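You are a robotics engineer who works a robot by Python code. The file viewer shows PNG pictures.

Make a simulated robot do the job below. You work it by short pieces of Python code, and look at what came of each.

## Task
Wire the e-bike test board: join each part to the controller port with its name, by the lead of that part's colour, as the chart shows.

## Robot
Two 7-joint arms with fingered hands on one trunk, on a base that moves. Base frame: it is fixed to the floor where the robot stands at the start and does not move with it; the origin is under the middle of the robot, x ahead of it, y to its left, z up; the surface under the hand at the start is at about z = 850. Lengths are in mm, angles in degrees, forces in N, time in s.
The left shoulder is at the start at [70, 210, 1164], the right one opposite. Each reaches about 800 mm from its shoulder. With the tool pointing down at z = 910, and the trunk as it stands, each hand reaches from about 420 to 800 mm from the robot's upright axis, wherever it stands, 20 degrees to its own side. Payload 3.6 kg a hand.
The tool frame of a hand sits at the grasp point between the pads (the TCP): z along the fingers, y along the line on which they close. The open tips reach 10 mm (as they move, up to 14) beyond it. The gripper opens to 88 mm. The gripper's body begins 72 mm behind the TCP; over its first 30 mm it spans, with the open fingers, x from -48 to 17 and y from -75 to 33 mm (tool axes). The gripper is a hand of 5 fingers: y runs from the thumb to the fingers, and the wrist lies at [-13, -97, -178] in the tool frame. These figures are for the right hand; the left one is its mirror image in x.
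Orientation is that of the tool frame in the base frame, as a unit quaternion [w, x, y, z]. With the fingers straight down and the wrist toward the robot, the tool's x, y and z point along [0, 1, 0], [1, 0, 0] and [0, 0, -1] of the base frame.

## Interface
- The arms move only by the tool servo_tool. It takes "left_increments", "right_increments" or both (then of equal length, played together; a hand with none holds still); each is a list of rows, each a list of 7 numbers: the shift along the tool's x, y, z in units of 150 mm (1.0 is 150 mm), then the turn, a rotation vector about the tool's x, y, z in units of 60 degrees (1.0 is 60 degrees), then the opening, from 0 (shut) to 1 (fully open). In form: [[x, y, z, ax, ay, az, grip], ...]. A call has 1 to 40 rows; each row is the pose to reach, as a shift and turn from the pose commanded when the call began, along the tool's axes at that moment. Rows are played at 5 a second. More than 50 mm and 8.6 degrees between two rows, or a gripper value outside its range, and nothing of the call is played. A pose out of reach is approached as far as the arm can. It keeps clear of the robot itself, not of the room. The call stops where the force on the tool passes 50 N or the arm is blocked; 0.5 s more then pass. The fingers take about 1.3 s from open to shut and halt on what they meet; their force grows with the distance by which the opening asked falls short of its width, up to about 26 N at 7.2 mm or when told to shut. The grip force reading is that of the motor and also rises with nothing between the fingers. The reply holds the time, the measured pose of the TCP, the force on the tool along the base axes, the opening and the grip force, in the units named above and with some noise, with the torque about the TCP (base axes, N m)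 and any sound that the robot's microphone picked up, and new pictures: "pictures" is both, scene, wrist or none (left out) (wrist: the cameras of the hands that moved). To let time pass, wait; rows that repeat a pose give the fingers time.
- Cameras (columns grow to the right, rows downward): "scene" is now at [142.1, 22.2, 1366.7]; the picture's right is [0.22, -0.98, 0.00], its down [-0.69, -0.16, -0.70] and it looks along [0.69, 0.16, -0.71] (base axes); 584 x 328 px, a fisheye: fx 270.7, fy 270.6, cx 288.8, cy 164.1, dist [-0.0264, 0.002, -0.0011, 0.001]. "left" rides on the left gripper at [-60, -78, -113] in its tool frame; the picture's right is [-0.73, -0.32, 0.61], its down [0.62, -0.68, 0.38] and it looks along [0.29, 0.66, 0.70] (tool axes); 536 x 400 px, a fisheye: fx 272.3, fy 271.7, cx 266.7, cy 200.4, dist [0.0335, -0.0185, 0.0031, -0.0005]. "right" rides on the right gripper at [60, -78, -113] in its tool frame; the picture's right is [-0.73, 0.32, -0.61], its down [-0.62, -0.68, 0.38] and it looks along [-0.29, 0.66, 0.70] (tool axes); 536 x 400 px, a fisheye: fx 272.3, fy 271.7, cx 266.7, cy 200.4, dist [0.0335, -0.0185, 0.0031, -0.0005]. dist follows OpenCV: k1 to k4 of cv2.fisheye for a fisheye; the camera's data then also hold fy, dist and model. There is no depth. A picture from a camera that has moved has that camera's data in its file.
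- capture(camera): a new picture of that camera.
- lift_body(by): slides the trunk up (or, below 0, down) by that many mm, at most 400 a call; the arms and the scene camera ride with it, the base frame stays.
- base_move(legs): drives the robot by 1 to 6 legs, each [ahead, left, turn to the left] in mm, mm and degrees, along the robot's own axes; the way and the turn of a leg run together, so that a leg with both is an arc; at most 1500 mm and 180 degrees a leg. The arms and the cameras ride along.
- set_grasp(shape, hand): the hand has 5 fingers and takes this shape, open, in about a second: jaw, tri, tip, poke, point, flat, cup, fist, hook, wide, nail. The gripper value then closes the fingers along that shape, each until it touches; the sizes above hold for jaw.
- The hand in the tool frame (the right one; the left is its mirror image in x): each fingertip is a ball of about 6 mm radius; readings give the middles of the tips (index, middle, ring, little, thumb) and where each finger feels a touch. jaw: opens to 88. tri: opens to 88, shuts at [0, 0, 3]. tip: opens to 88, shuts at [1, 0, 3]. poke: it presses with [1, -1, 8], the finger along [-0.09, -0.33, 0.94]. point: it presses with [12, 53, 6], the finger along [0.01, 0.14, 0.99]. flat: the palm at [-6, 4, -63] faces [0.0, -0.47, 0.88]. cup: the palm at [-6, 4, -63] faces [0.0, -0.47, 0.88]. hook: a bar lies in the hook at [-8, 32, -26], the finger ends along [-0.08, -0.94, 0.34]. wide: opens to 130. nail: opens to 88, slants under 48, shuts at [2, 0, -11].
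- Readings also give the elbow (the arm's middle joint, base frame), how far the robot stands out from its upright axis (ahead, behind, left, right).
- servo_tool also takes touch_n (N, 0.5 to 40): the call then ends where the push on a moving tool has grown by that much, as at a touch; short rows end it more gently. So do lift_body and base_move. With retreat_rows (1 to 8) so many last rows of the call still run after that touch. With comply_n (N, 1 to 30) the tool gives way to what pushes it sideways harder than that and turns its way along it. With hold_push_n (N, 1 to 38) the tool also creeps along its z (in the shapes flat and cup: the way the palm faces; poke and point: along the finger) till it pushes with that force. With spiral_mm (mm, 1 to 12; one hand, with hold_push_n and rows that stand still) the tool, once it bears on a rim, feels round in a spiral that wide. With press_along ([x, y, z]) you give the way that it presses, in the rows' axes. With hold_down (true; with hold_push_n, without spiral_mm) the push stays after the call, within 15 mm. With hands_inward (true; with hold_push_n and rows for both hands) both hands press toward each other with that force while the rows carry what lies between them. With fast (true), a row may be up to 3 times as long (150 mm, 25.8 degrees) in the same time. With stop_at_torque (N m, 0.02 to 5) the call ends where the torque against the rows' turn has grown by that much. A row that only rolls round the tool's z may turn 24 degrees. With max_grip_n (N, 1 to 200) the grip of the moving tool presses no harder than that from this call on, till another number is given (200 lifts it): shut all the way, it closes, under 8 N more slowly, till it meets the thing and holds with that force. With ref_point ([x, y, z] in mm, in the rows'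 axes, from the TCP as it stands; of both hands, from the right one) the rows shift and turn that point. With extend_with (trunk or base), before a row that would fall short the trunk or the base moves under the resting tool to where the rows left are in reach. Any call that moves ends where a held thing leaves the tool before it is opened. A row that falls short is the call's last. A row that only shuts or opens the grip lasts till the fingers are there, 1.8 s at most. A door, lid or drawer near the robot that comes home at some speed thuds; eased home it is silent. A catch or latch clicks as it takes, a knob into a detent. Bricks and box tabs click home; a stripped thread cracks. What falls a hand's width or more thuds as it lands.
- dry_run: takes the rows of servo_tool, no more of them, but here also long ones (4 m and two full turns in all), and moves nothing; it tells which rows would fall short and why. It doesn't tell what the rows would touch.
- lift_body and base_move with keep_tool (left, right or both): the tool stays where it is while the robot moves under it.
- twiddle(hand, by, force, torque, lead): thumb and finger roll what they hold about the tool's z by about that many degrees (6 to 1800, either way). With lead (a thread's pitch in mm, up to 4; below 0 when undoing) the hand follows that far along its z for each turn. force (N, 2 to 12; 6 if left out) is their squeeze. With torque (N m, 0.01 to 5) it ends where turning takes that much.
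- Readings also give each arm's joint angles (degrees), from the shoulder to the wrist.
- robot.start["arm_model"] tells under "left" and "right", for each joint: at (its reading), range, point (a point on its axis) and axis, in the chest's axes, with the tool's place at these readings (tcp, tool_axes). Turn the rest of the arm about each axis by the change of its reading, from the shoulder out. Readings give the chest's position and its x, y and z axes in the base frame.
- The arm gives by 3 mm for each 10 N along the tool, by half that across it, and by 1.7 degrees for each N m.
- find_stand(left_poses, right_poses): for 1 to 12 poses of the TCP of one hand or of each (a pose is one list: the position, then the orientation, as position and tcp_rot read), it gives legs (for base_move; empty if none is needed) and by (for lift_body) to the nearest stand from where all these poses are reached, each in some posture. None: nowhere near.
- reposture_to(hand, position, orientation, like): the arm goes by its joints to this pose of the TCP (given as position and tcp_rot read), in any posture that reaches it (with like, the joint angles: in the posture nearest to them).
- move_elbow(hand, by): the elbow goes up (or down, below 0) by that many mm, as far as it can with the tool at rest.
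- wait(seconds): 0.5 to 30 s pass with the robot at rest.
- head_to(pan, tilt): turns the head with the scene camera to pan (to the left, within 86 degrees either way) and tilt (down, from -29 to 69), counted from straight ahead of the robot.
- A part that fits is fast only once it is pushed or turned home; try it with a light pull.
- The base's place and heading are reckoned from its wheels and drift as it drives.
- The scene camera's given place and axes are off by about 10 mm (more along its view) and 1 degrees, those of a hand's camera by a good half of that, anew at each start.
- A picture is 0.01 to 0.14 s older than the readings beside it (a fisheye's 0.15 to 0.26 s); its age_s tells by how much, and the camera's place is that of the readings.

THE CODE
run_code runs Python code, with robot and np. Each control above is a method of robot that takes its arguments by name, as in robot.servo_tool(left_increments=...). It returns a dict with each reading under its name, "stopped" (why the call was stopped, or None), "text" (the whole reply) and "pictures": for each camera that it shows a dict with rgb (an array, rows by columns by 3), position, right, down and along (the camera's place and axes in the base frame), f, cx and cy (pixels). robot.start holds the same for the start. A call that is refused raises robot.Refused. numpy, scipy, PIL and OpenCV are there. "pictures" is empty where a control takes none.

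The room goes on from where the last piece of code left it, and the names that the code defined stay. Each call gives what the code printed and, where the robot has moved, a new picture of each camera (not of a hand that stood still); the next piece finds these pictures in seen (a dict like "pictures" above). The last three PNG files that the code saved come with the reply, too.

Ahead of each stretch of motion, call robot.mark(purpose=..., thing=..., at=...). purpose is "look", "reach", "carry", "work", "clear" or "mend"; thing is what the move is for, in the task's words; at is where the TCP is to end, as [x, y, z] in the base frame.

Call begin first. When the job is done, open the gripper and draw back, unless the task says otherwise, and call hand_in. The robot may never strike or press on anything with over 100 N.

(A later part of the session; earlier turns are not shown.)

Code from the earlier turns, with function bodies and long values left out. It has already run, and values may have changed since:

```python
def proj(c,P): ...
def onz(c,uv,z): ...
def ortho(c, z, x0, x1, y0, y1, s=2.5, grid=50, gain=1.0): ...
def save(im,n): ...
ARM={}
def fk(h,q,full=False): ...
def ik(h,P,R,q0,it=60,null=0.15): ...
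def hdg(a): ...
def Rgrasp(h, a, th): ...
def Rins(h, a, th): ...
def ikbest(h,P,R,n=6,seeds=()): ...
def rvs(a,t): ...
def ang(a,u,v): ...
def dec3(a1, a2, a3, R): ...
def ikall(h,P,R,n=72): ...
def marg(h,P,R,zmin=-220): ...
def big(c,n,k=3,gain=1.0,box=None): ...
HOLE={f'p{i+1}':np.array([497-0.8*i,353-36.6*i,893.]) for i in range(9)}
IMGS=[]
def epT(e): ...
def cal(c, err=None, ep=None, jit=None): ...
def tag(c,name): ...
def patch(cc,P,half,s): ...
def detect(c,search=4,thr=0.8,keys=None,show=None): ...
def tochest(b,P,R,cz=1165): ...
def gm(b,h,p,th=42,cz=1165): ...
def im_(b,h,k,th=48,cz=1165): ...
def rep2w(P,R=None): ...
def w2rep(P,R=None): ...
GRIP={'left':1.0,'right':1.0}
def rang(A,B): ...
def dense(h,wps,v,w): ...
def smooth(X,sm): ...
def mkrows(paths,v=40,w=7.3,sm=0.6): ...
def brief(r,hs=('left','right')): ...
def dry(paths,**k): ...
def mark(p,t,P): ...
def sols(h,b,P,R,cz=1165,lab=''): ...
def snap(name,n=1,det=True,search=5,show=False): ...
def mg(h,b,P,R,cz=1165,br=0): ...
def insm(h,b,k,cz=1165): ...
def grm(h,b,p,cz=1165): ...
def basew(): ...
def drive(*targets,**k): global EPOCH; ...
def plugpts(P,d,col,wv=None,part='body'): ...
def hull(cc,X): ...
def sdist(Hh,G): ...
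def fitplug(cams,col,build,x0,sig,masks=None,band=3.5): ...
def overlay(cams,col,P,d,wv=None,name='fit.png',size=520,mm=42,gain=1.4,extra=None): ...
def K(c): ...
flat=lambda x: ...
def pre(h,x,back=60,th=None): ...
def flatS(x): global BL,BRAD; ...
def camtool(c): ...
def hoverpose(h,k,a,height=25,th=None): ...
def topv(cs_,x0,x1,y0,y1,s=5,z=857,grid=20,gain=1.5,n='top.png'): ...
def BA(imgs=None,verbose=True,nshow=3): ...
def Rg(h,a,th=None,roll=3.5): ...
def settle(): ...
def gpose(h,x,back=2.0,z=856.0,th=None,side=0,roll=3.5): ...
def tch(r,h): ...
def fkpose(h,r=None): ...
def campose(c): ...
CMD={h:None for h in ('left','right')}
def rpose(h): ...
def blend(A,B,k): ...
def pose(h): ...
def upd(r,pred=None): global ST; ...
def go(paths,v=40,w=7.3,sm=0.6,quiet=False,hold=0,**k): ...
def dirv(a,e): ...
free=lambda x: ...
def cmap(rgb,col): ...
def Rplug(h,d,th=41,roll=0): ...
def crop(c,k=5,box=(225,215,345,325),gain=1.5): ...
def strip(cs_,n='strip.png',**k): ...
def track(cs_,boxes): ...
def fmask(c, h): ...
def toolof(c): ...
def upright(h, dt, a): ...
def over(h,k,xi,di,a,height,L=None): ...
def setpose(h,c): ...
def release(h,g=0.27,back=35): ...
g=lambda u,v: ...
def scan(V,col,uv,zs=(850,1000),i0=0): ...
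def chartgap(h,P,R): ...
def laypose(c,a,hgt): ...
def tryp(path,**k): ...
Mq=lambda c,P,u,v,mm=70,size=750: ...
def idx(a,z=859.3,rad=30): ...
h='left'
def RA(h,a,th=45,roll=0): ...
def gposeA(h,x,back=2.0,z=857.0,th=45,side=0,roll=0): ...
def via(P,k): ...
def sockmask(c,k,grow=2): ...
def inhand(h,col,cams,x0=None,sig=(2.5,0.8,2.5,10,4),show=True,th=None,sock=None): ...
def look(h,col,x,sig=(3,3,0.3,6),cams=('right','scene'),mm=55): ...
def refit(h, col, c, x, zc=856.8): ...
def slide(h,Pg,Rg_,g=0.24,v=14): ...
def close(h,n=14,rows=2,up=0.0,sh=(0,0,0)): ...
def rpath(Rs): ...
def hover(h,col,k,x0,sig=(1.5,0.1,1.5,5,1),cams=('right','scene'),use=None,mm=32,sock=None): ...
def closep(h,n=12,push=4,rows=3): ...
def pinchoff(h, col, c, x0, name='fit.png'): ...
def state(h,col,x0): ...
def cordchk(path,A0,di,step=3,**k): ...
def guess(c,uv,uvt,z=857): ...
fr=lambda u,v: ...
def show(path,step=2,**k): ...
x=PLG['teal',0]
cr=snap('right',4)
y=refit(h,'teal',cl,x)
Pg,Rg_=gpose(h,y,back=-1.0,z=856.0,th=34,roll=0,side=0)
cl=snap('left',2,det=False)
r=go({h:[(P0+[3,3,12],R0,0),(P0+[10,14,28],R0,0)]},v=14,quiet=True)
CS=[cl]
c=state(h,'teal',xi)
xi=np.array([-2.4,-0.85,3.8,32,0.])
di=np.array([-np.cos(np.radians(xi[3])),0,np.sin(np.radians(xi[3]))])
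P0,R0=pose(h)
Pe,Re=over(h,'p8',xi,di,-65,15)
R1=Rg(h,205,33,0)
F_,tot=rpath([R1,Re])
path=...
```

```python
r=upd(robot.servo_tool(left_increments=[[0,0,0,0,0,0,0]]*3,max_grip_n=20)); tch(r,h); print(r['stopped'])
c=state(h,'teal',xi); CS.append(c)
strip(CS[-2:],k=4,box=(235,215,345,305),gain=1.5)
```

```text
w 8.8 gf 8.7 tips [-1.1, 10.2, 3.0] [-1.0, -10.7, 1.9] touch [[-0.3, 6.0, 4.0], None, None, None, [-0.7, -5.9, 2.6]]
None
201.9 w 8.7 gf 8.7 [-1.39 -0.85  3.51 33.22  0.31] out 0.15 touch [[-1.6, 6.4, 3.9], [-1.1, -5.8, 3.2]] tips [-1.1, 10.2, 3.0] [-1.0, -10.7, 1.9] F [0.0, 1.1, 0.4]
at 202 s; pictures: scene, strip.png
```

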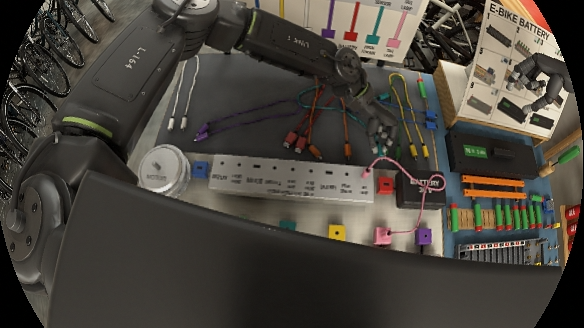

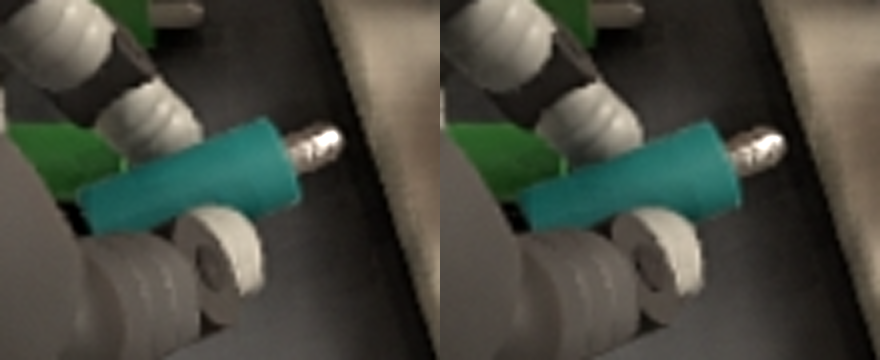

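```python
r=go(path,v=26,w=6); c=state(h,'teal',xi)
if not r['stopped']:
    xi,di,B,cl,o=hover(h,'teal','p8',xi,sig=(2,0.05,2,8,2),use=[0,1])
    big(o[0],'r.png',4,1.3,box=(60,90,330,330))
```

```text
t 206.8 stopped: stopped in row 23 (left hand): the held thing left the tool; the commanded pose is now the measured one | base [175.3, 196.6, -9.8] chest z 1223.7
  >> left joints allow a turn about the tool's z of [140.0, -50.0]
  >> stopped in row 23 (left hand) the held thing left the tool; the commanded pose is now the measured one
  left [459.77 108.83 950.6 ] F [0.1, -1.0, -0.6] w 0.1 gf 6.0 q [ 102   28 -139  136  -44  -20   86]
207.3 w 0.1 gf 20.0 [14.05 -0.85  7.17 38.   -0.03] out 12.71 touch [] tips [-1.4, 3.2, 2.9] [2.9, -1.9, 2.1] F [-0.5, 0.6, 0.0]
at 207 s; pictures: scene, left
```

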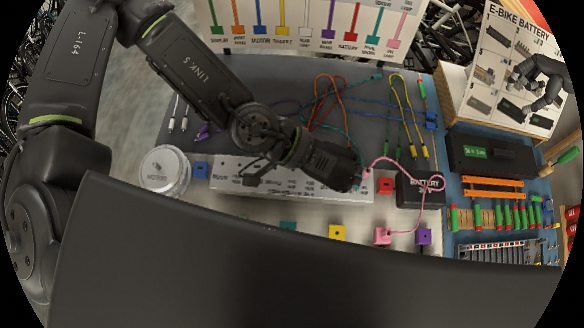

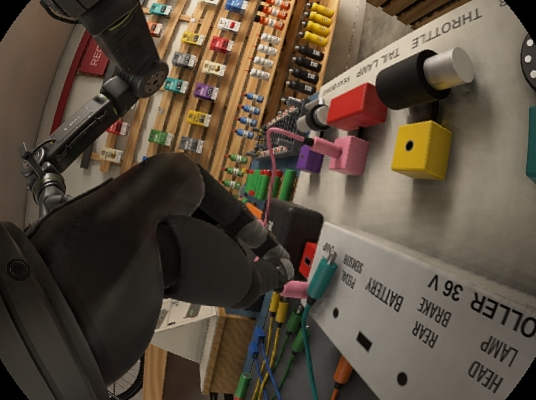

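```python
cr=snap('right',6); cs=snap('scene',6); cl=snap('left',3); BA(verbose=False)
p=onz(K(cl),[322,277],903.2)[0]; t=onz(K(cl),[333,256],903.2)[0]; a0=np.degrees(np.arctan2(t[1]-p[1],t[0]-p[0]))%360
x,e=fitplug([K(cl),K(cr)],'teal',flat,np.array([p[0],p[1],903.2,a0]),(5,5,0.05,15)); print(x,e)
xf,e=fitplug([K(cl),K(cr)],'teal',free,np.r_[x,0],(5,5,3,15,10)); print(xf,e)
big(cr,'r.png',4.5,1.3,box=(60,90,330,330)); big(cs,'s.png',5,1.4,box=(230,50,460,200)); topv([cl],410,540,20,180,s=4,z=900,grid=20,gain=1.2)
```

```text
[472.39  77.63 903.11 160.68] 0.2559322917771809
[472.49  77.06 902.57 152.95   7.33] 0.2529602682120376
at 207 s; pictures: r.png, s.png, top.png
```

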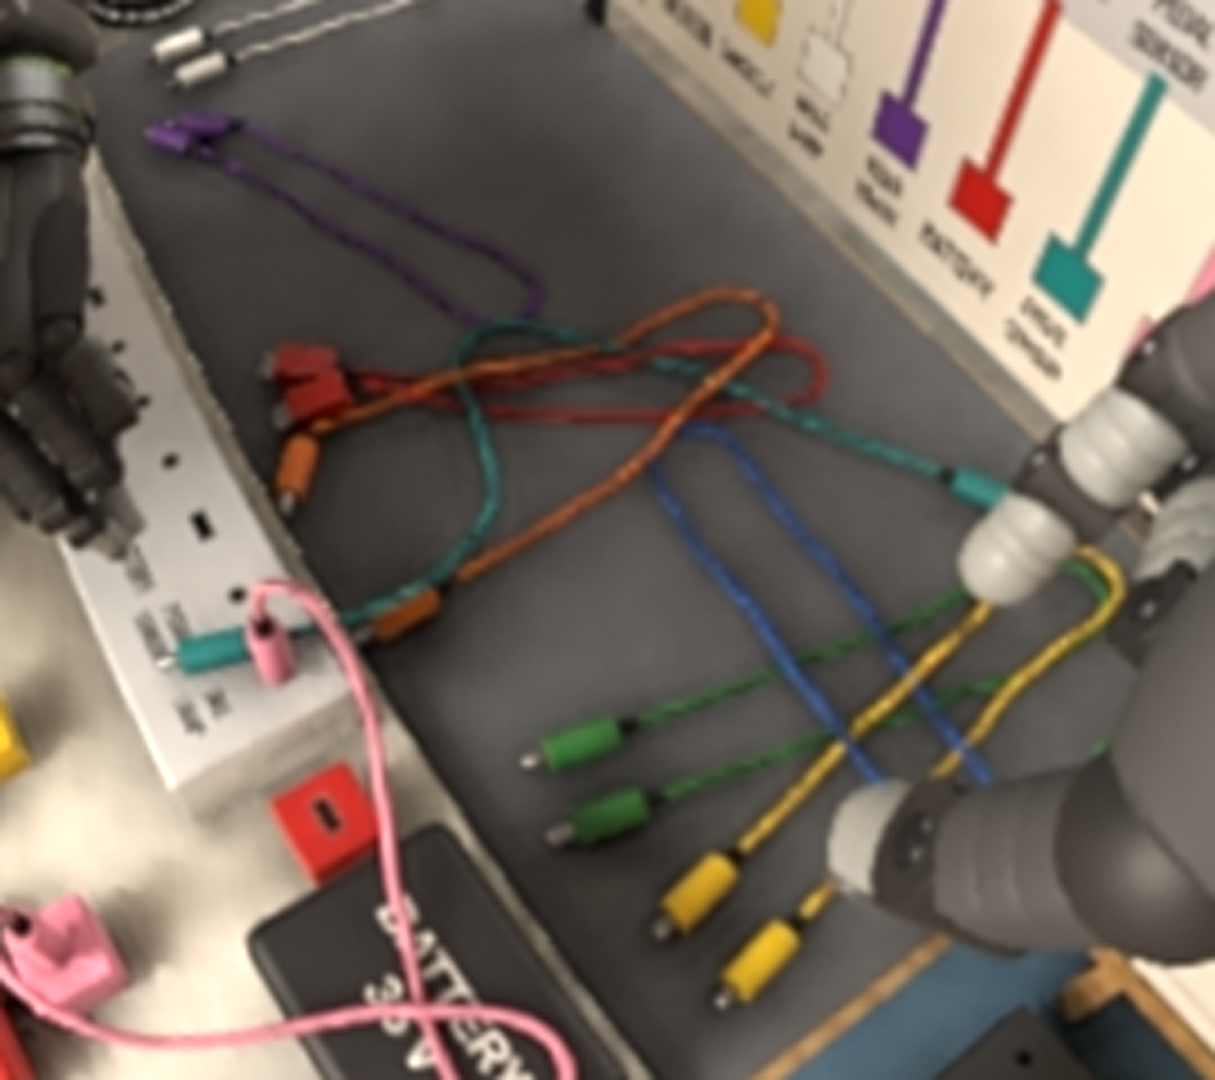

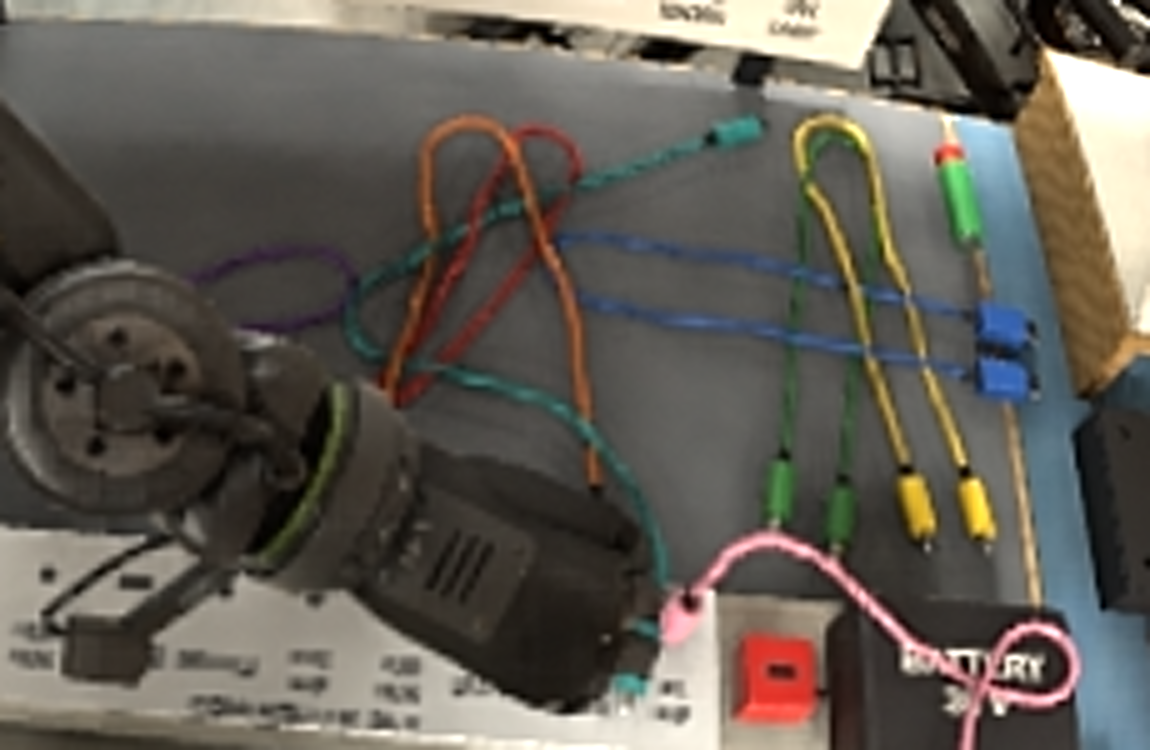

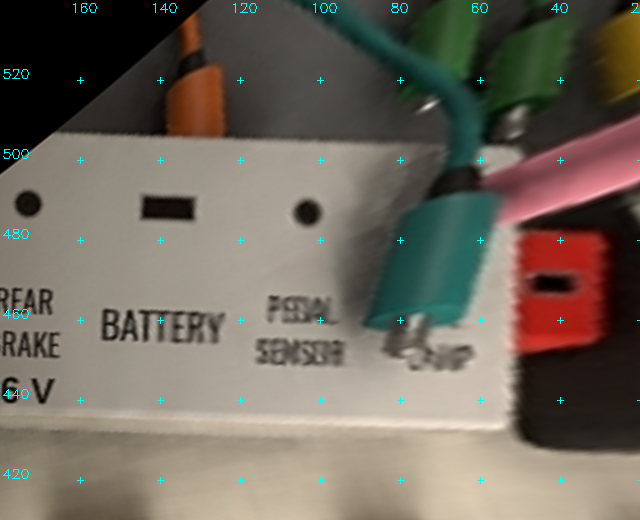

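```python
best=[]
for i,c in enumerate(IMGS):
    if c['name']=='scene': continue
    k=K(c); v=np.array([750,170,855.])-k['position']; u=proj(k,[750,170,855.])[0]
    if v@k['along']>0 and 40<u[0]<500 and 40<u[1]<360: best.append((round(np.linalg.norm(v)),i,c['name'],np.round(u)))
print(sorted(best,key=lambda t:t[0])[:12])
T=[]
for d,i,n,u in sorted(best,key=lambda t:t[0])[:3]: T.append(ortho(K(IMGS[i]),856,660,830,100,260,s=3.2,grid=0,gain=1.8))
save(np.hstack(T),'w.png')
```

```text
[(265, 35, 'left', array([212., 254.])), (285, 13, 'left', array([205., 116.])), (287, 16, 'left', array([252., 137.])), (313, 10, 'left', array([238., 145.])), (506, 2, 'right', array([177., 106.])), (599, 1, 'left', array([356.,  73.])), (623, 8, 'right', array([210., 156.])), (623, 11, 'right', array([210., 156.])), (623, 17, 'right', array([210., 155.])), (623, 44, 'right', array([210., 155.])), (623, 46, 'right', array([210., 155.])), (623, 48, 'right', array([210., 155.]))]
at 207 s; pictures: w.png
```

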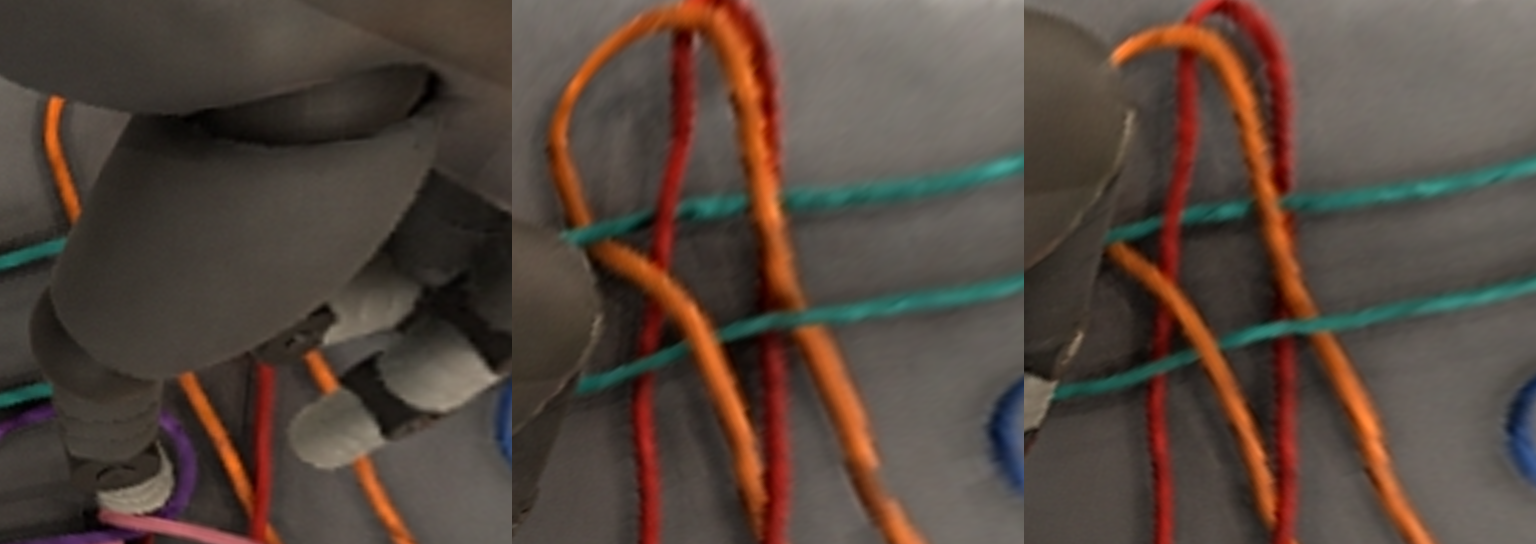

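```python
V=[K(cl),K(cr),K(cs)]
m=cmap(cl['rgb'],'teal')
for v in (305,315,325,335,345,360,375,390):
    u=np.arange(295,330); w=m[v,295:330]; w=np.clip(w-0.5*w.max(),0,None); uu=(u*w).sum()/w.sum()
    X,s=scan(V[:2],'teal',[uu,v],zs=(852,925)); X3,s3=scan(V,'teal',[uu,v],zs=(852,925)); print(v,round(uu,1),X,round(s,3),X3,round(s3,3))
m=cmap(cr['rgb'],'pink')
for u,v in [(257,600),(275,585),(310,598),(345,645),(370,720),(380,800)]:
    X,s=scan([K(cr),K(cs)],'pink',[60+u/4.5-0.4,90+v/4.5-0.4],zs=(900,1000)); print('pink',X,round(s,3))
print(pose(h))
```

```text
305 307.7 [498.25  66.99 901.5 ] 0.003 [498.25  66.99 901.5 ] 0.0
315 303.6 [506.97  67.28 902.5 ] 0.003 [507.4   66.36 902.  ] 0.0
325 303.0 [517.59  63.96 898.5 ] 0.031 [517.59  63.96 898.5 ] 0.003
335 304.5 [525.23  66.96 896.  ] 0.077 [525.23  66.96 896.  ] 0.006
345 305.9 [533.57  69.09 893.  ] 0.085 [533.57  69.09 893.  ] 0.005
360 308.6 [547.42  71.23 887.  ] 0.034 [547.42  71.23 887.  ] 0.002
375 310.8 [561.65  74.24 881.5 ] 0.08 [561.65  74.24 881.5 ] 0.005
390 313.6 [573.83  80.85 877.5 ] 0.07 [573.83  80.85 877.5 ] 0.004
pink [488.78  60.3  944.5 ] 0.117
pink [491.62  38.44 979.5 ] 0.119
pink [502.72  46.22 952.5 ] 0.116
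pink [504.1   25.61 952.  ] 0.129
pink [499.18   4.11 942.5 ] 0.119
pink [489.81 -13.29 927.  ] 0.112
(array([459.76, 108.99, 950.6 ]), array([[ 0.78, -0.58,  0.24],
       [-0.41, -0.76, -0.51],
       [ 0.47,  0.3 , -0.83]]))
at 207 s; pictures: none, as the robot has not moved
```

```python
GRIP[h]=0.1
P0,R0=pose(h); R1=Rg(h,188,33,0); R2=Rg(h,196,33,0); F_,tot=rpath([R0,R1]); print(tot)
path={h:[(np.array([525,104,950.]),F_(0.6),0.26),(np.array([548,74,925.]),R1,0.26),(np.array([531,68,896.]),R1,0.26)]}
path2={h:path[h]+[(np.array([529,80,895.]),R1,0.26),(np.array([524,132,896.]),R2,0.25)]}
ok=tryp(path2,v=25); show(path2,3,v=25)
if ok:
    mark('mend','teal lead, dropped plug',[524,132,896.])
    r=go(path2,v=22,sm=0.4); settle()
    cl=snap(h,2); cr=snap('right',5); BA(verbose=False); big(cr,'r.png',4,1.3,box=(60,120,260,280)); big(cl,'l.png',3,1.2,box=(200,170,460,360))
```

```text
71.9616853363558
17 rows every row is in reach
[466 109 951] chart 317 cam [435 247 998] wr [ 491  264 1079] lf [482  96 991] m 10
[498 106 950] chart 269 cam [ 465  229 1029] wr [ 540  245 1092] lf [528  90 981] m 19
[528 100 946] chart 217 cam [ 504  203 1052] wr [ 592  224 1094] lf [570  85 964] m 31
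[544  78 927] chart 174 cam [ 540  160 1052] wr [ 632  190 1071] lf [593  67 929] m 42
[528  95 895] chart 189 cam [ 524  174 1023] wr [ 616  210 1038] lf [578  88 894] m 43
[524 132 896] chart 205 cam [ 513  210 1023] wr [ 601  255 1038] lf [575 130 895] m 35
t 211.2 stopped: None | base [175.3, 196.6, -9.8] chest z 1223.4
  >> left_touch [None, None, None, None, [-2.2, -17.0, 9.8]]
  >> left joints allow a turn about the tool's z of [80.0, -20.0]
  left [524.16 131.93 895.79] F [0.7, -0.8, -0.1] w 17.4 gf 0.0 q [  98   27 -138  110   -8   12  124]
at 212 s; pictures: scene, left, r.png, l.png
```

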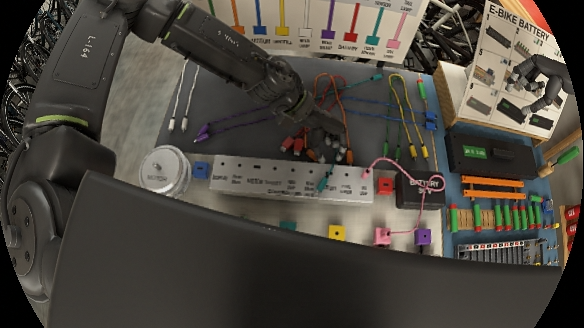

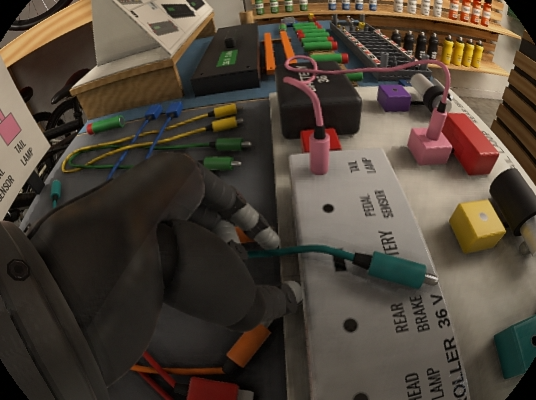

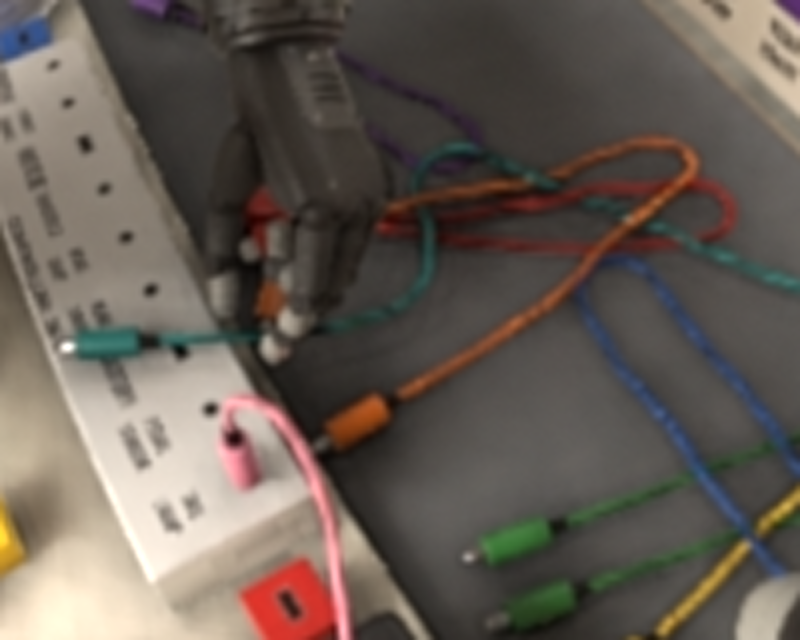

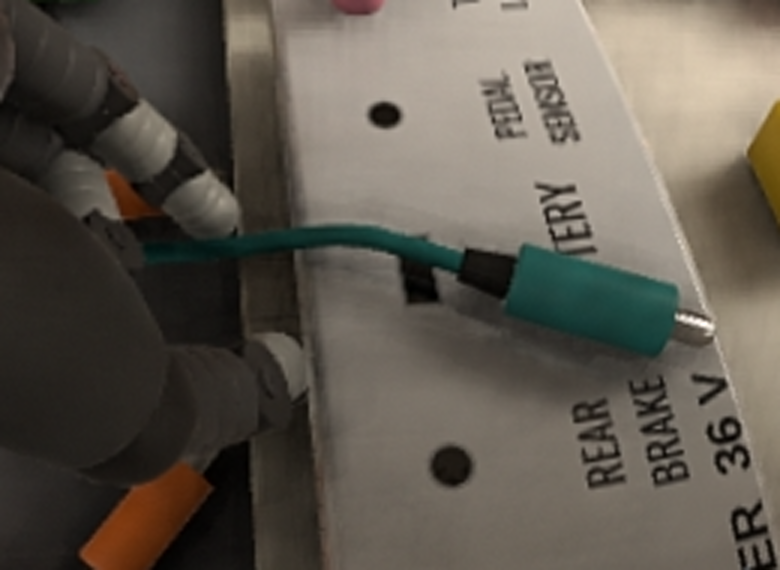

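```python
p=onz(K(cl),[397,270],903.2)[0]; t=onz(K(cl),[436,279],903.2)[0]; a0=np.degrees(np.arctan2(t[1]-p[1],t[0]-p[0]))%360
x,e=fitplug([K(cl),K(cr)],'teal',flat,np.array([p[0],p[1],903.2,a0]),(5,5,0.05,15)); print(x,e,toolof(cl)[0]-pose(h)[0],len(cl['obs']))
xf,e=fitplug([K(cl),K(cr)],'teal',free,np.r_[x,0],(5,5,3,15,10)); print(xf,e)
print(ARM[h]['rng'].T)
P0,R0=pose(h)
for a in (x[3],x[3]+8,x[3]+16):
    Pg,Rg_=gpose(h,np.r_[x[:3],a],back=1.5,z=902.6,th=36,roll=0); sols(h,basew(),Pg,Rg_,1222,lab='%d'%a)
    path={h:[(P0+[4,2,12],R0,0.25),(Pg-Rg_[:,2]*24,Rg_,0.23),(Pg,Rg_,0.22)]}; tryp(path,v=20)
```

```text
[463.27 149.02 903.07 153.2 ] 0.16857023755581105 [-1.01  0.81  1.36] 4
[462.66 148.64 901.95 155.58  -6.59] 0.1588562541325715
[[ -66.  -23. -147.    2. -164.  -81. -172.]
 [ 170.  147.  147.  144.  164.   81.  172.]]
153 | m 27 q [  87   21 -120   99  -38   52  130] E [362 296 -31] | m 26 q [  83   23 -115   99  136  -55  -46] E [357 303 -46]
11 rows every row is in reach
161 | m 31 q [  83   27 -116  103  -45   48  139] E [350 323 -45] | m 29 q [  79   28 -111  103  130  -51  -38] E [344 329 -62]
10 rows every row is in reach
169 | m 27 q [  83   30 -116  107  -47   42  145] E [342 341 -44] | m 35 q [  79   32 -111  107  127  -45  -31] E [336 348 -61]
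8 rows every row is in reach
at 212 s; pictures: scene
```

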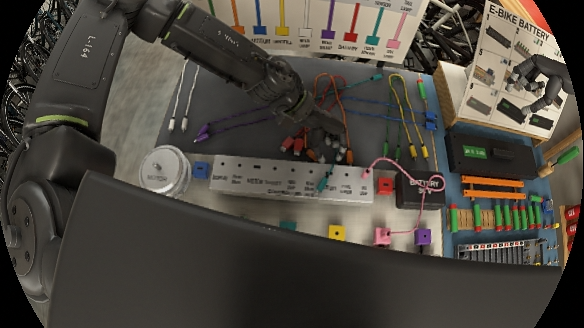

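```python
y=x.copy(); y[:2]+=[0.6,-0.5]; y[3]=155
Pg,Rg_=gpose(h,y,back=2.0,z=903.0,th=36,roll=0)
F_,tot=rpath([R0,Rg_])
path={h:[(np.array([527,133,909.5]),F_(0.15),0.25),(np.array([503,135,910.5]),F_(0.6),0.26),(Pg-hdg(155)*20+[0,0,4.5],Rg_,0.26),(Pg+[0,0,3.5],Rg_,0.24)]}
mark('mend','teal lead, dropped plug',Pg)
r=go(path,v=12,sm=0.3,touch_n=4); settle()
cl=snap(h,2); BA(verbose=False); Pt,Rt=toolof(cl)
x2,e=fitplug([K(cl)],'teal',flat,np.array([y[0],y[1],903.2,y[3]]),(3,3,0.01,6),masks=[fmask(cl,h)]); print(x2, Rt.T@(x2[:3]-Pt),Pt,Pg)
overlay([K(cl)],'teal',*flat(x2),mm=35,gain=1.2,size=440)
```

```text
t 215.3 stopped: None | base [175.3, 196.6, -9.8] chest z 1221.5
  >> left joints allow a turn about the tool's z of [50.0, -40.0]
  left [467.97 145.72 908.63] F [0.3, 0.3, 0.6] w 22.6 gf 0.1 q [  98   16 -134  101  -18   44  117]
[467.06 150.89 903.2  147.12] [ 1.7  -3.65  6.07] [467.51 146.68 909.12] [468.09 145.78 905.41]
at 216 s; pictures: scene, left, fit.png
```

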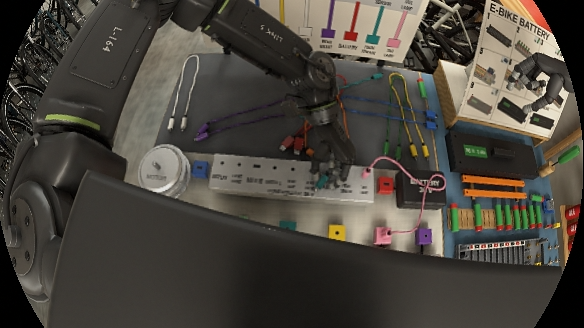

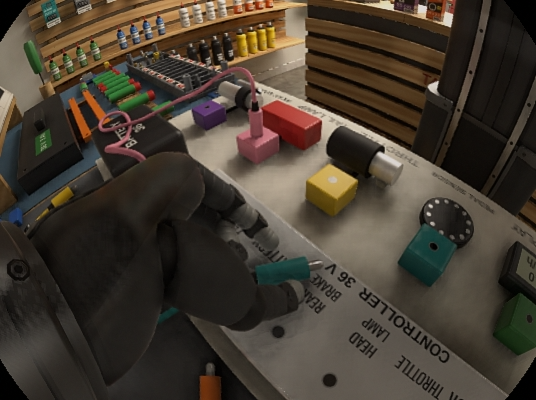

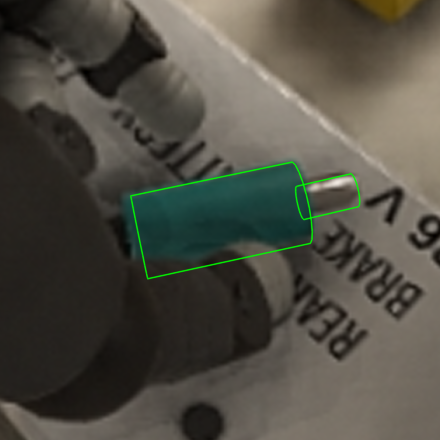

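```python
y=x2.copy(); y[:2]+=(pose(h)[0]-Pt)[:2]*0.7; y[3]=150
Pg,Rg_=gpose(h,y,back=2.5,z=902.0,th=36,roll=0)
r=go({h:[(Pg+[0,0,3.5],Rg_,0.23),(Pg,Rg_,0.225)]},v=5,touch_n=2.5,quiet=True); tch(r,h); print(pose(h)[0],r['left_force'])
r=closep(h,n=14,push=7); r=settle(); tch(r,h); print(r['left_force'])
cl=snap('left',2,det=False)
xi,di=pinchoff(h,'teal',cl,[-3,-0.85,4.6,36,0])
P0,R0=pose(h); Pe,Re=over(h,'p8',xi,di,-65,13); R1=Rg(h,180,36,0)
F_,tot=rpath([R1,Re]); print(tot)
pathA={h:[(P0+[-4,1,14],R0,0),(np.array([420,152,930.]),R1,0),(np.array([352,150,935.]),R1,0)]}
pathB={h:[(np.array([440,135,945.]),F_(0.05),0),(np.array([500,118,948.]),F_(0.3),0),(np.array([520,110,948.]),F_(0.65),0),(Pe+[14,4,6],Re,0),(Pe,Re,0)]}
path={h:pathA[h]+pathB[h]}
ok=tryp(path,v=26,w=6); show(path,4,v=26,w=6)
```

```text
t 217.6 stopped: stopped in row 4 (left hand): the force on the tool changed by as much as was asked; the commanded pose now lies on the row's line, as far along as the tool got | base [175.3, 196.6, -9.8] chest z 1221.5
  >> left_touch [[3.6, 17.7, 8.3], None, None, None, [3.6, -20.3, 8.9]]
  >> left joints allow a turn about the tool's z of [40.0, -40.0]
  >> stopped in row 4 (left hand) the force on the tool changed by as much as was asked; the commanded pose now lies on the row's line, as far along as the tool got
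  left [470.98 147.8  907.  ] F [0.8, 0.7, 3.9] w 21.5 gf 0.0 q [  97   14 -134   98  -19   49  115]
   w 21.5 gf 0.0 tips [-0.4, 17.1, 2.9] [-1.3, -18.1, 2.1] touch [[3.6, 17.7, 8.3], None, None, None, [3.6, -20.3, 8.9]]
[470.98 147.8  907.  ] [0.8, 0.7, 3.9]
   w 6.4 gf 13.7 tips [-1.2, 4.5, 2.5] [-1.3, -15.0, 2.8] touch [[-1.2, 0.3, 3.1], None, None, None, [-0.4, -11.6, 3.6]]
   F [0.4, -0.2, 5.1] None [472.58 148.2  905.4 ] t 219.2
   w 6.3 gf 14.3 tips [-1.2, 4.5, 2.5] [-1.3, -15.0, 2.8] touch [[-0.9, 0.8, 3.0], None, None, None, [-0.2, -12.2, 3.7]]
[0.9, -0.6, 4.4]
xi [ 2.31 -0.85 12.93 44.73  0.06] e 0.08 out 9.3 along 5.3
100.47048845346853
31 rows every row is in reach
[459 150 921] chart 202 cam [ 508  213 1048] wr [ 604  191 1058] lf [497 115 917] m 26
[416 152 930] chart 274 cam [ 436  229 1057] wr [ 533  246 1066] lf [464 135 926] m 20
[387 144 939] chart 308 cam [ 403  224 1065] wr [ 500  241 1077] lf [435 127 937] m 14
[468 127 946] chart 240 cam [ 473  220 1064] wr [ 568  226 1092] lf [511 105 955] m 26
[506 116 948] chart 225 cam [ 502  229 1046] wr [ 584  223 1101] lf [537  90 972] m 28
[518 110 948] chart 233 cam [ 516  241 1021] wr [ 576  232 1099] lf [532  86 984] m 26
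[505 111 946] chart 261 cam [515 253 994] wr [ 548  251 1088] lf [501  95 988] m 20
[484 108 939] chart 286 cam [503 252 976] wr [ 522  255 1073] lf [471  97 981] m 16
at 220 s; pictures: scene, left, fit.png
```

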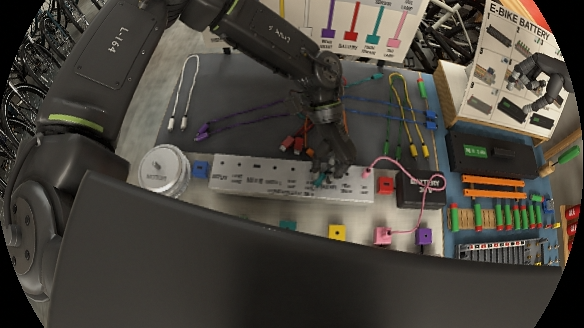

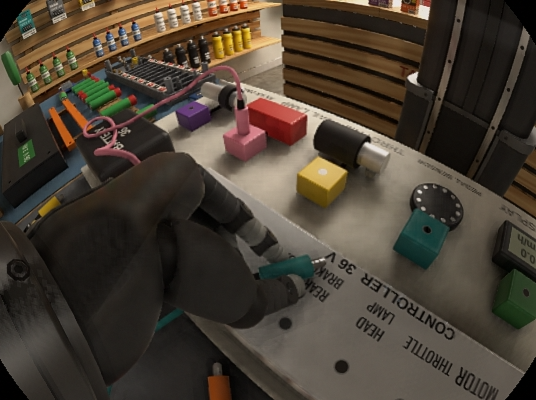

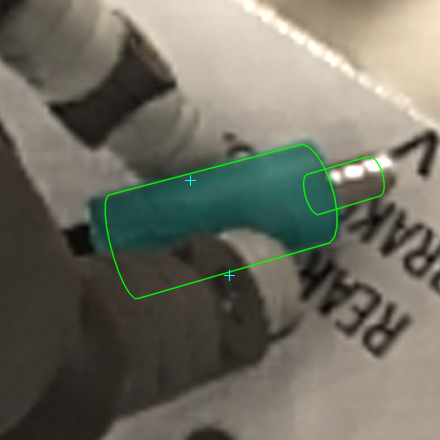

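```python
def state(h,col,x0,name=None):
    r=settle(); c=snap(h,2,det=False); x0=np.array(x0,float)
    T=np.array([t for t in (r.get(h+'_touch') or []) if t is not None]); F2=np.array([r[h+'_fingertips'][0],r[h+'_fingertips'][4]])
    if len(T)!=2: print('touch',T,'w',r[h+'_gripper_width']); return c,x0,None
    x0[1]=(T[:,1].mean()+F2[:,1].mean())/2; x0[4]=0
    x_,d_,B,e=inhand(h,col,[c],x0=x0,sig=(2,0.01,2,5,0.3),show=False); out=np.array([abs(d_[2])*-np.sign(d_[0]),0,abs(d_[0])]); pc=F2.mean(0)
    print(r['time'],'w',r[h+'_gripper_width'],'gf',r[h+'_grasp_force'],x_,'out %.1f along %.1f'%((x_[:3]-pc)@out,(x_[:3]-pc)@d_),'touch',T.tolist(),'tips',F2.tolist(),'F',r[h+'_force'])
    if name: overlay([K(c)],col,*B,mm=28,gain=1.4,size=400,name=name)
    return c,x_,d_
c,xi,di=state(h,'teal',[-3,-5,5,36,0])
mark('carry','teal lead, plug to the PEDAL SENSOR port',HOLE['p8']+[0,0,43])
r=go({h:[(P0+[-2,1,14],R0,0)]},v=12,quiet=True,max_grip_n=17)
c,xi,di=state(h,'teal',xi,'fit.png'); CMD[h]=rpose(h)
```

```text
220.3 w 6.3 gf 13.7 [-0.83 -5.62  3.79 44.27  0.36] out 1.1 along 0.5 touch [[-1.0, 0.4, 3.1], [-0.6, -12.4, 4.5]] tips [[-1.2, 4.5, 2.5], [-1.3, -15.0, 2.8]] F [0.2, 0.5, 4.3]
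222.0 w 6.0 gf 7.7 [ 0.1  -4.62  5.07 48.41  0.26] out 2.0 along 0.7 touch [[-1.1, 2.0, 3.6], [-1.4, -10.6, 4.1]] tips [[-0.7, 4.9, 3.4], [-1.2, -14.8, 3.0]] F [0.4, 0.1, 0.1]
at 222 s; pictures: scene, left, fit.png
```

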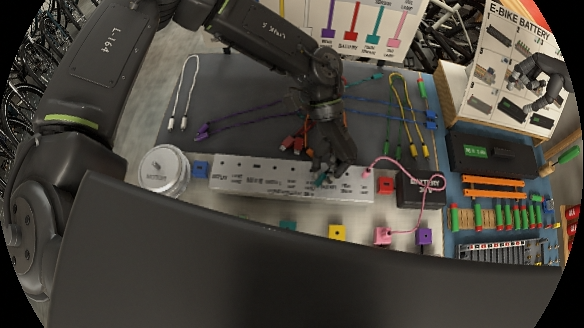

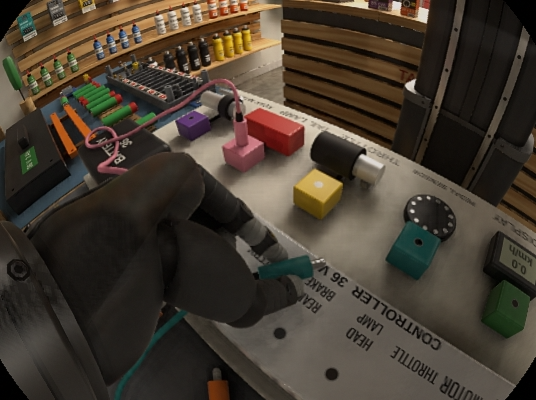

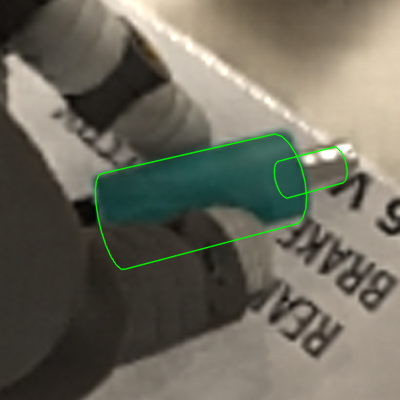

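```python
P0,R0=pose(h); xi=np.array([-1.2,-4.6,4.2,42,0.]); di=np.array([-np.cos(np.radians(xi[3])),0,np.sin(np.radians(xi[3]))])
Pe,Re=over(h,'p8',xi,di,-65,13); R1=Rg(h,178,36,0); F_,tot=rpath([R1,Re])
pathA={h:[(np.array([420,152,930.]),R1,0),(np.array([345,150,935.]),R1,0),(np.array([350,148,937.]),R1,0),(np.array([440,135,945.]),F_(0.05),0),(np.array([500,118,946.]),F_(0.25),0)]}
if tryp(pathA,v=24,w=6):
    r=go(pathA,v=24,w=6); c,xi2,di2=state(h,'teal',xi,'fit.png')
    cr=snap('right',5); cs=snap('scene',5); big(cr,'r.png',4,1.3,box=(60,90,330,300))
```

```text
18 rows every row is in reach
t 226.6 stopped: stopped in row 18 (left hand): the held thing left the tool; the commanded pose is now the measured one | base [175.3, 196.6, -9.8] chest z 1219.1
  >> left joints allow a turn about the tool's z of [140.0, -90.0]
  >> stopped in row 18 (left hand) the held thing left the tool; the commanded pose is now the measured one
  left [500.48 116.79 945.  ] F [0.2, -0.6, 0.2] w 0.0 gf 5.8 q [ 102   26 -128  114  -29   24  119]
touch [] w 0.0
at 227 s; pictures: scene, left, r.png
```

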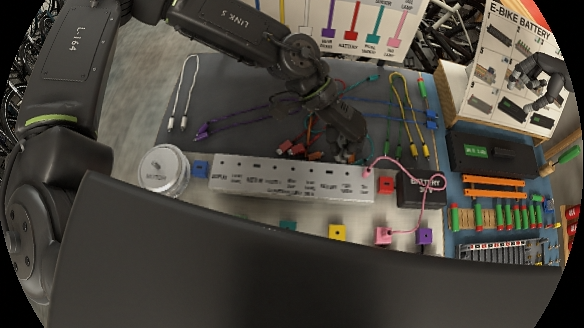

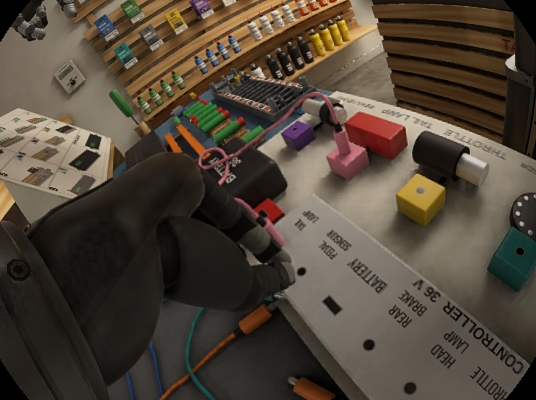

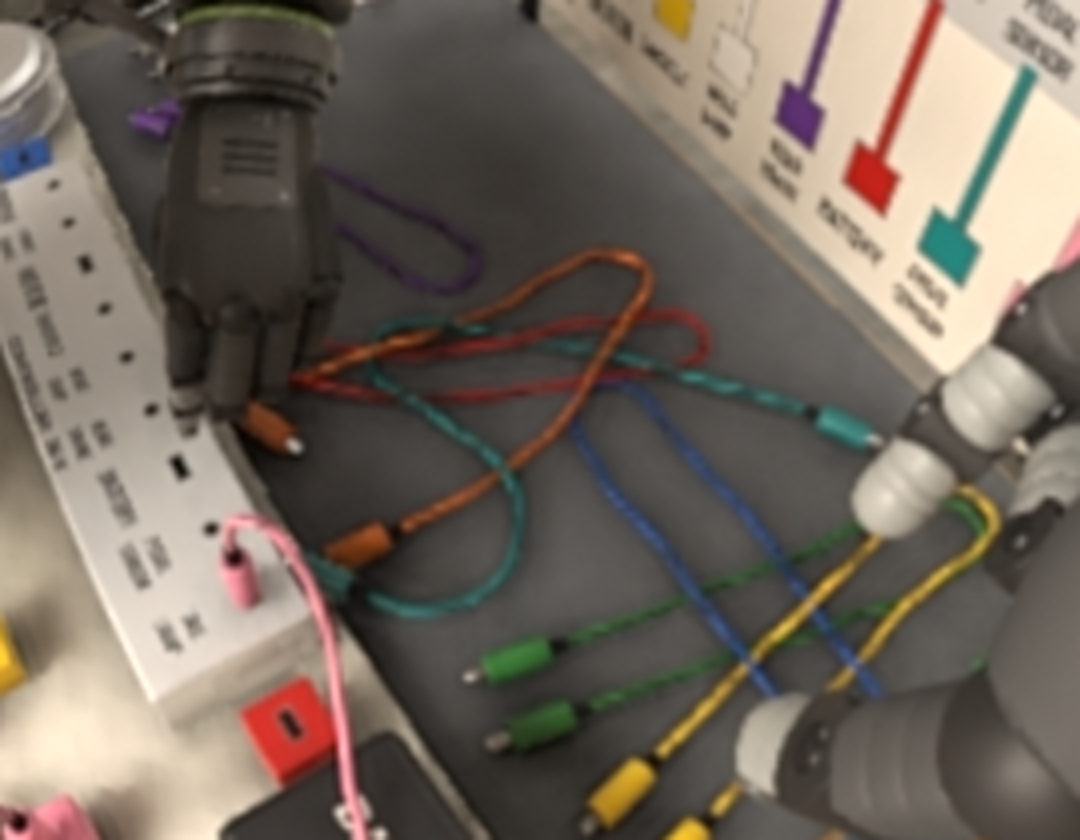

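```python
GRIP[h]=0.1
P0,R0=pose(h); R1=Rg(h,188,28,0)
path={h:[(np.array([545,112,945.]),blend((P0,R0),(P0,R1),0.6)[1],0.3),(np.array([592,92,915.]),R1,0.5)]}
mark('reach','orange lead, first plug',[562,86,857])
r=go(path,v=30,quiet=True); tch(r,h)
r=upd(robot.set_grasp(shape='nail',hand='left')); GRIP[h]=1.0; print(r['left_gripper_width'],r['left_fingertips'])
r=upd(robot.servo_tool(left_increments=[[0,0,0,0,0,0,0.3]])); GRIP[h]=0.3; print(r['left_gripper_width'],r['left_fingertips'])
settle(); cl=snap(h,3); cr=snap('right',6); cs=snap('scene',6); BA(verbose=False)
big(cl,'l.png',2.5,1.6); big(cr,'r.png',4,1.3,box=(60,90,330,300)); big(cs,'s.png',5,1.4,box=(230,50,460,200))
```

```text
w 43.1 gf 0.1 tips [-0.4, 28.3, 2.9] [-0.4, -28.4, 3.1] touch None
76.8 [[0.1, 49.0, 1.0], [7.3, -2.1, -39.0], [21.1, -5.8, -47.2], [30.2, -6.4, -51.8], [0.2, -48.7, 1.8]]
26.5 [[-1.4, 18.6, -10.7], [8.0, -3.2, -40.2], [20.8, -5.8, -46.0], [30.7, -7.0, -52.2], [-1.5, -20.0, -11.1]]
at 232 s; pictures: scene, left, l.png, r.png, s.png
```

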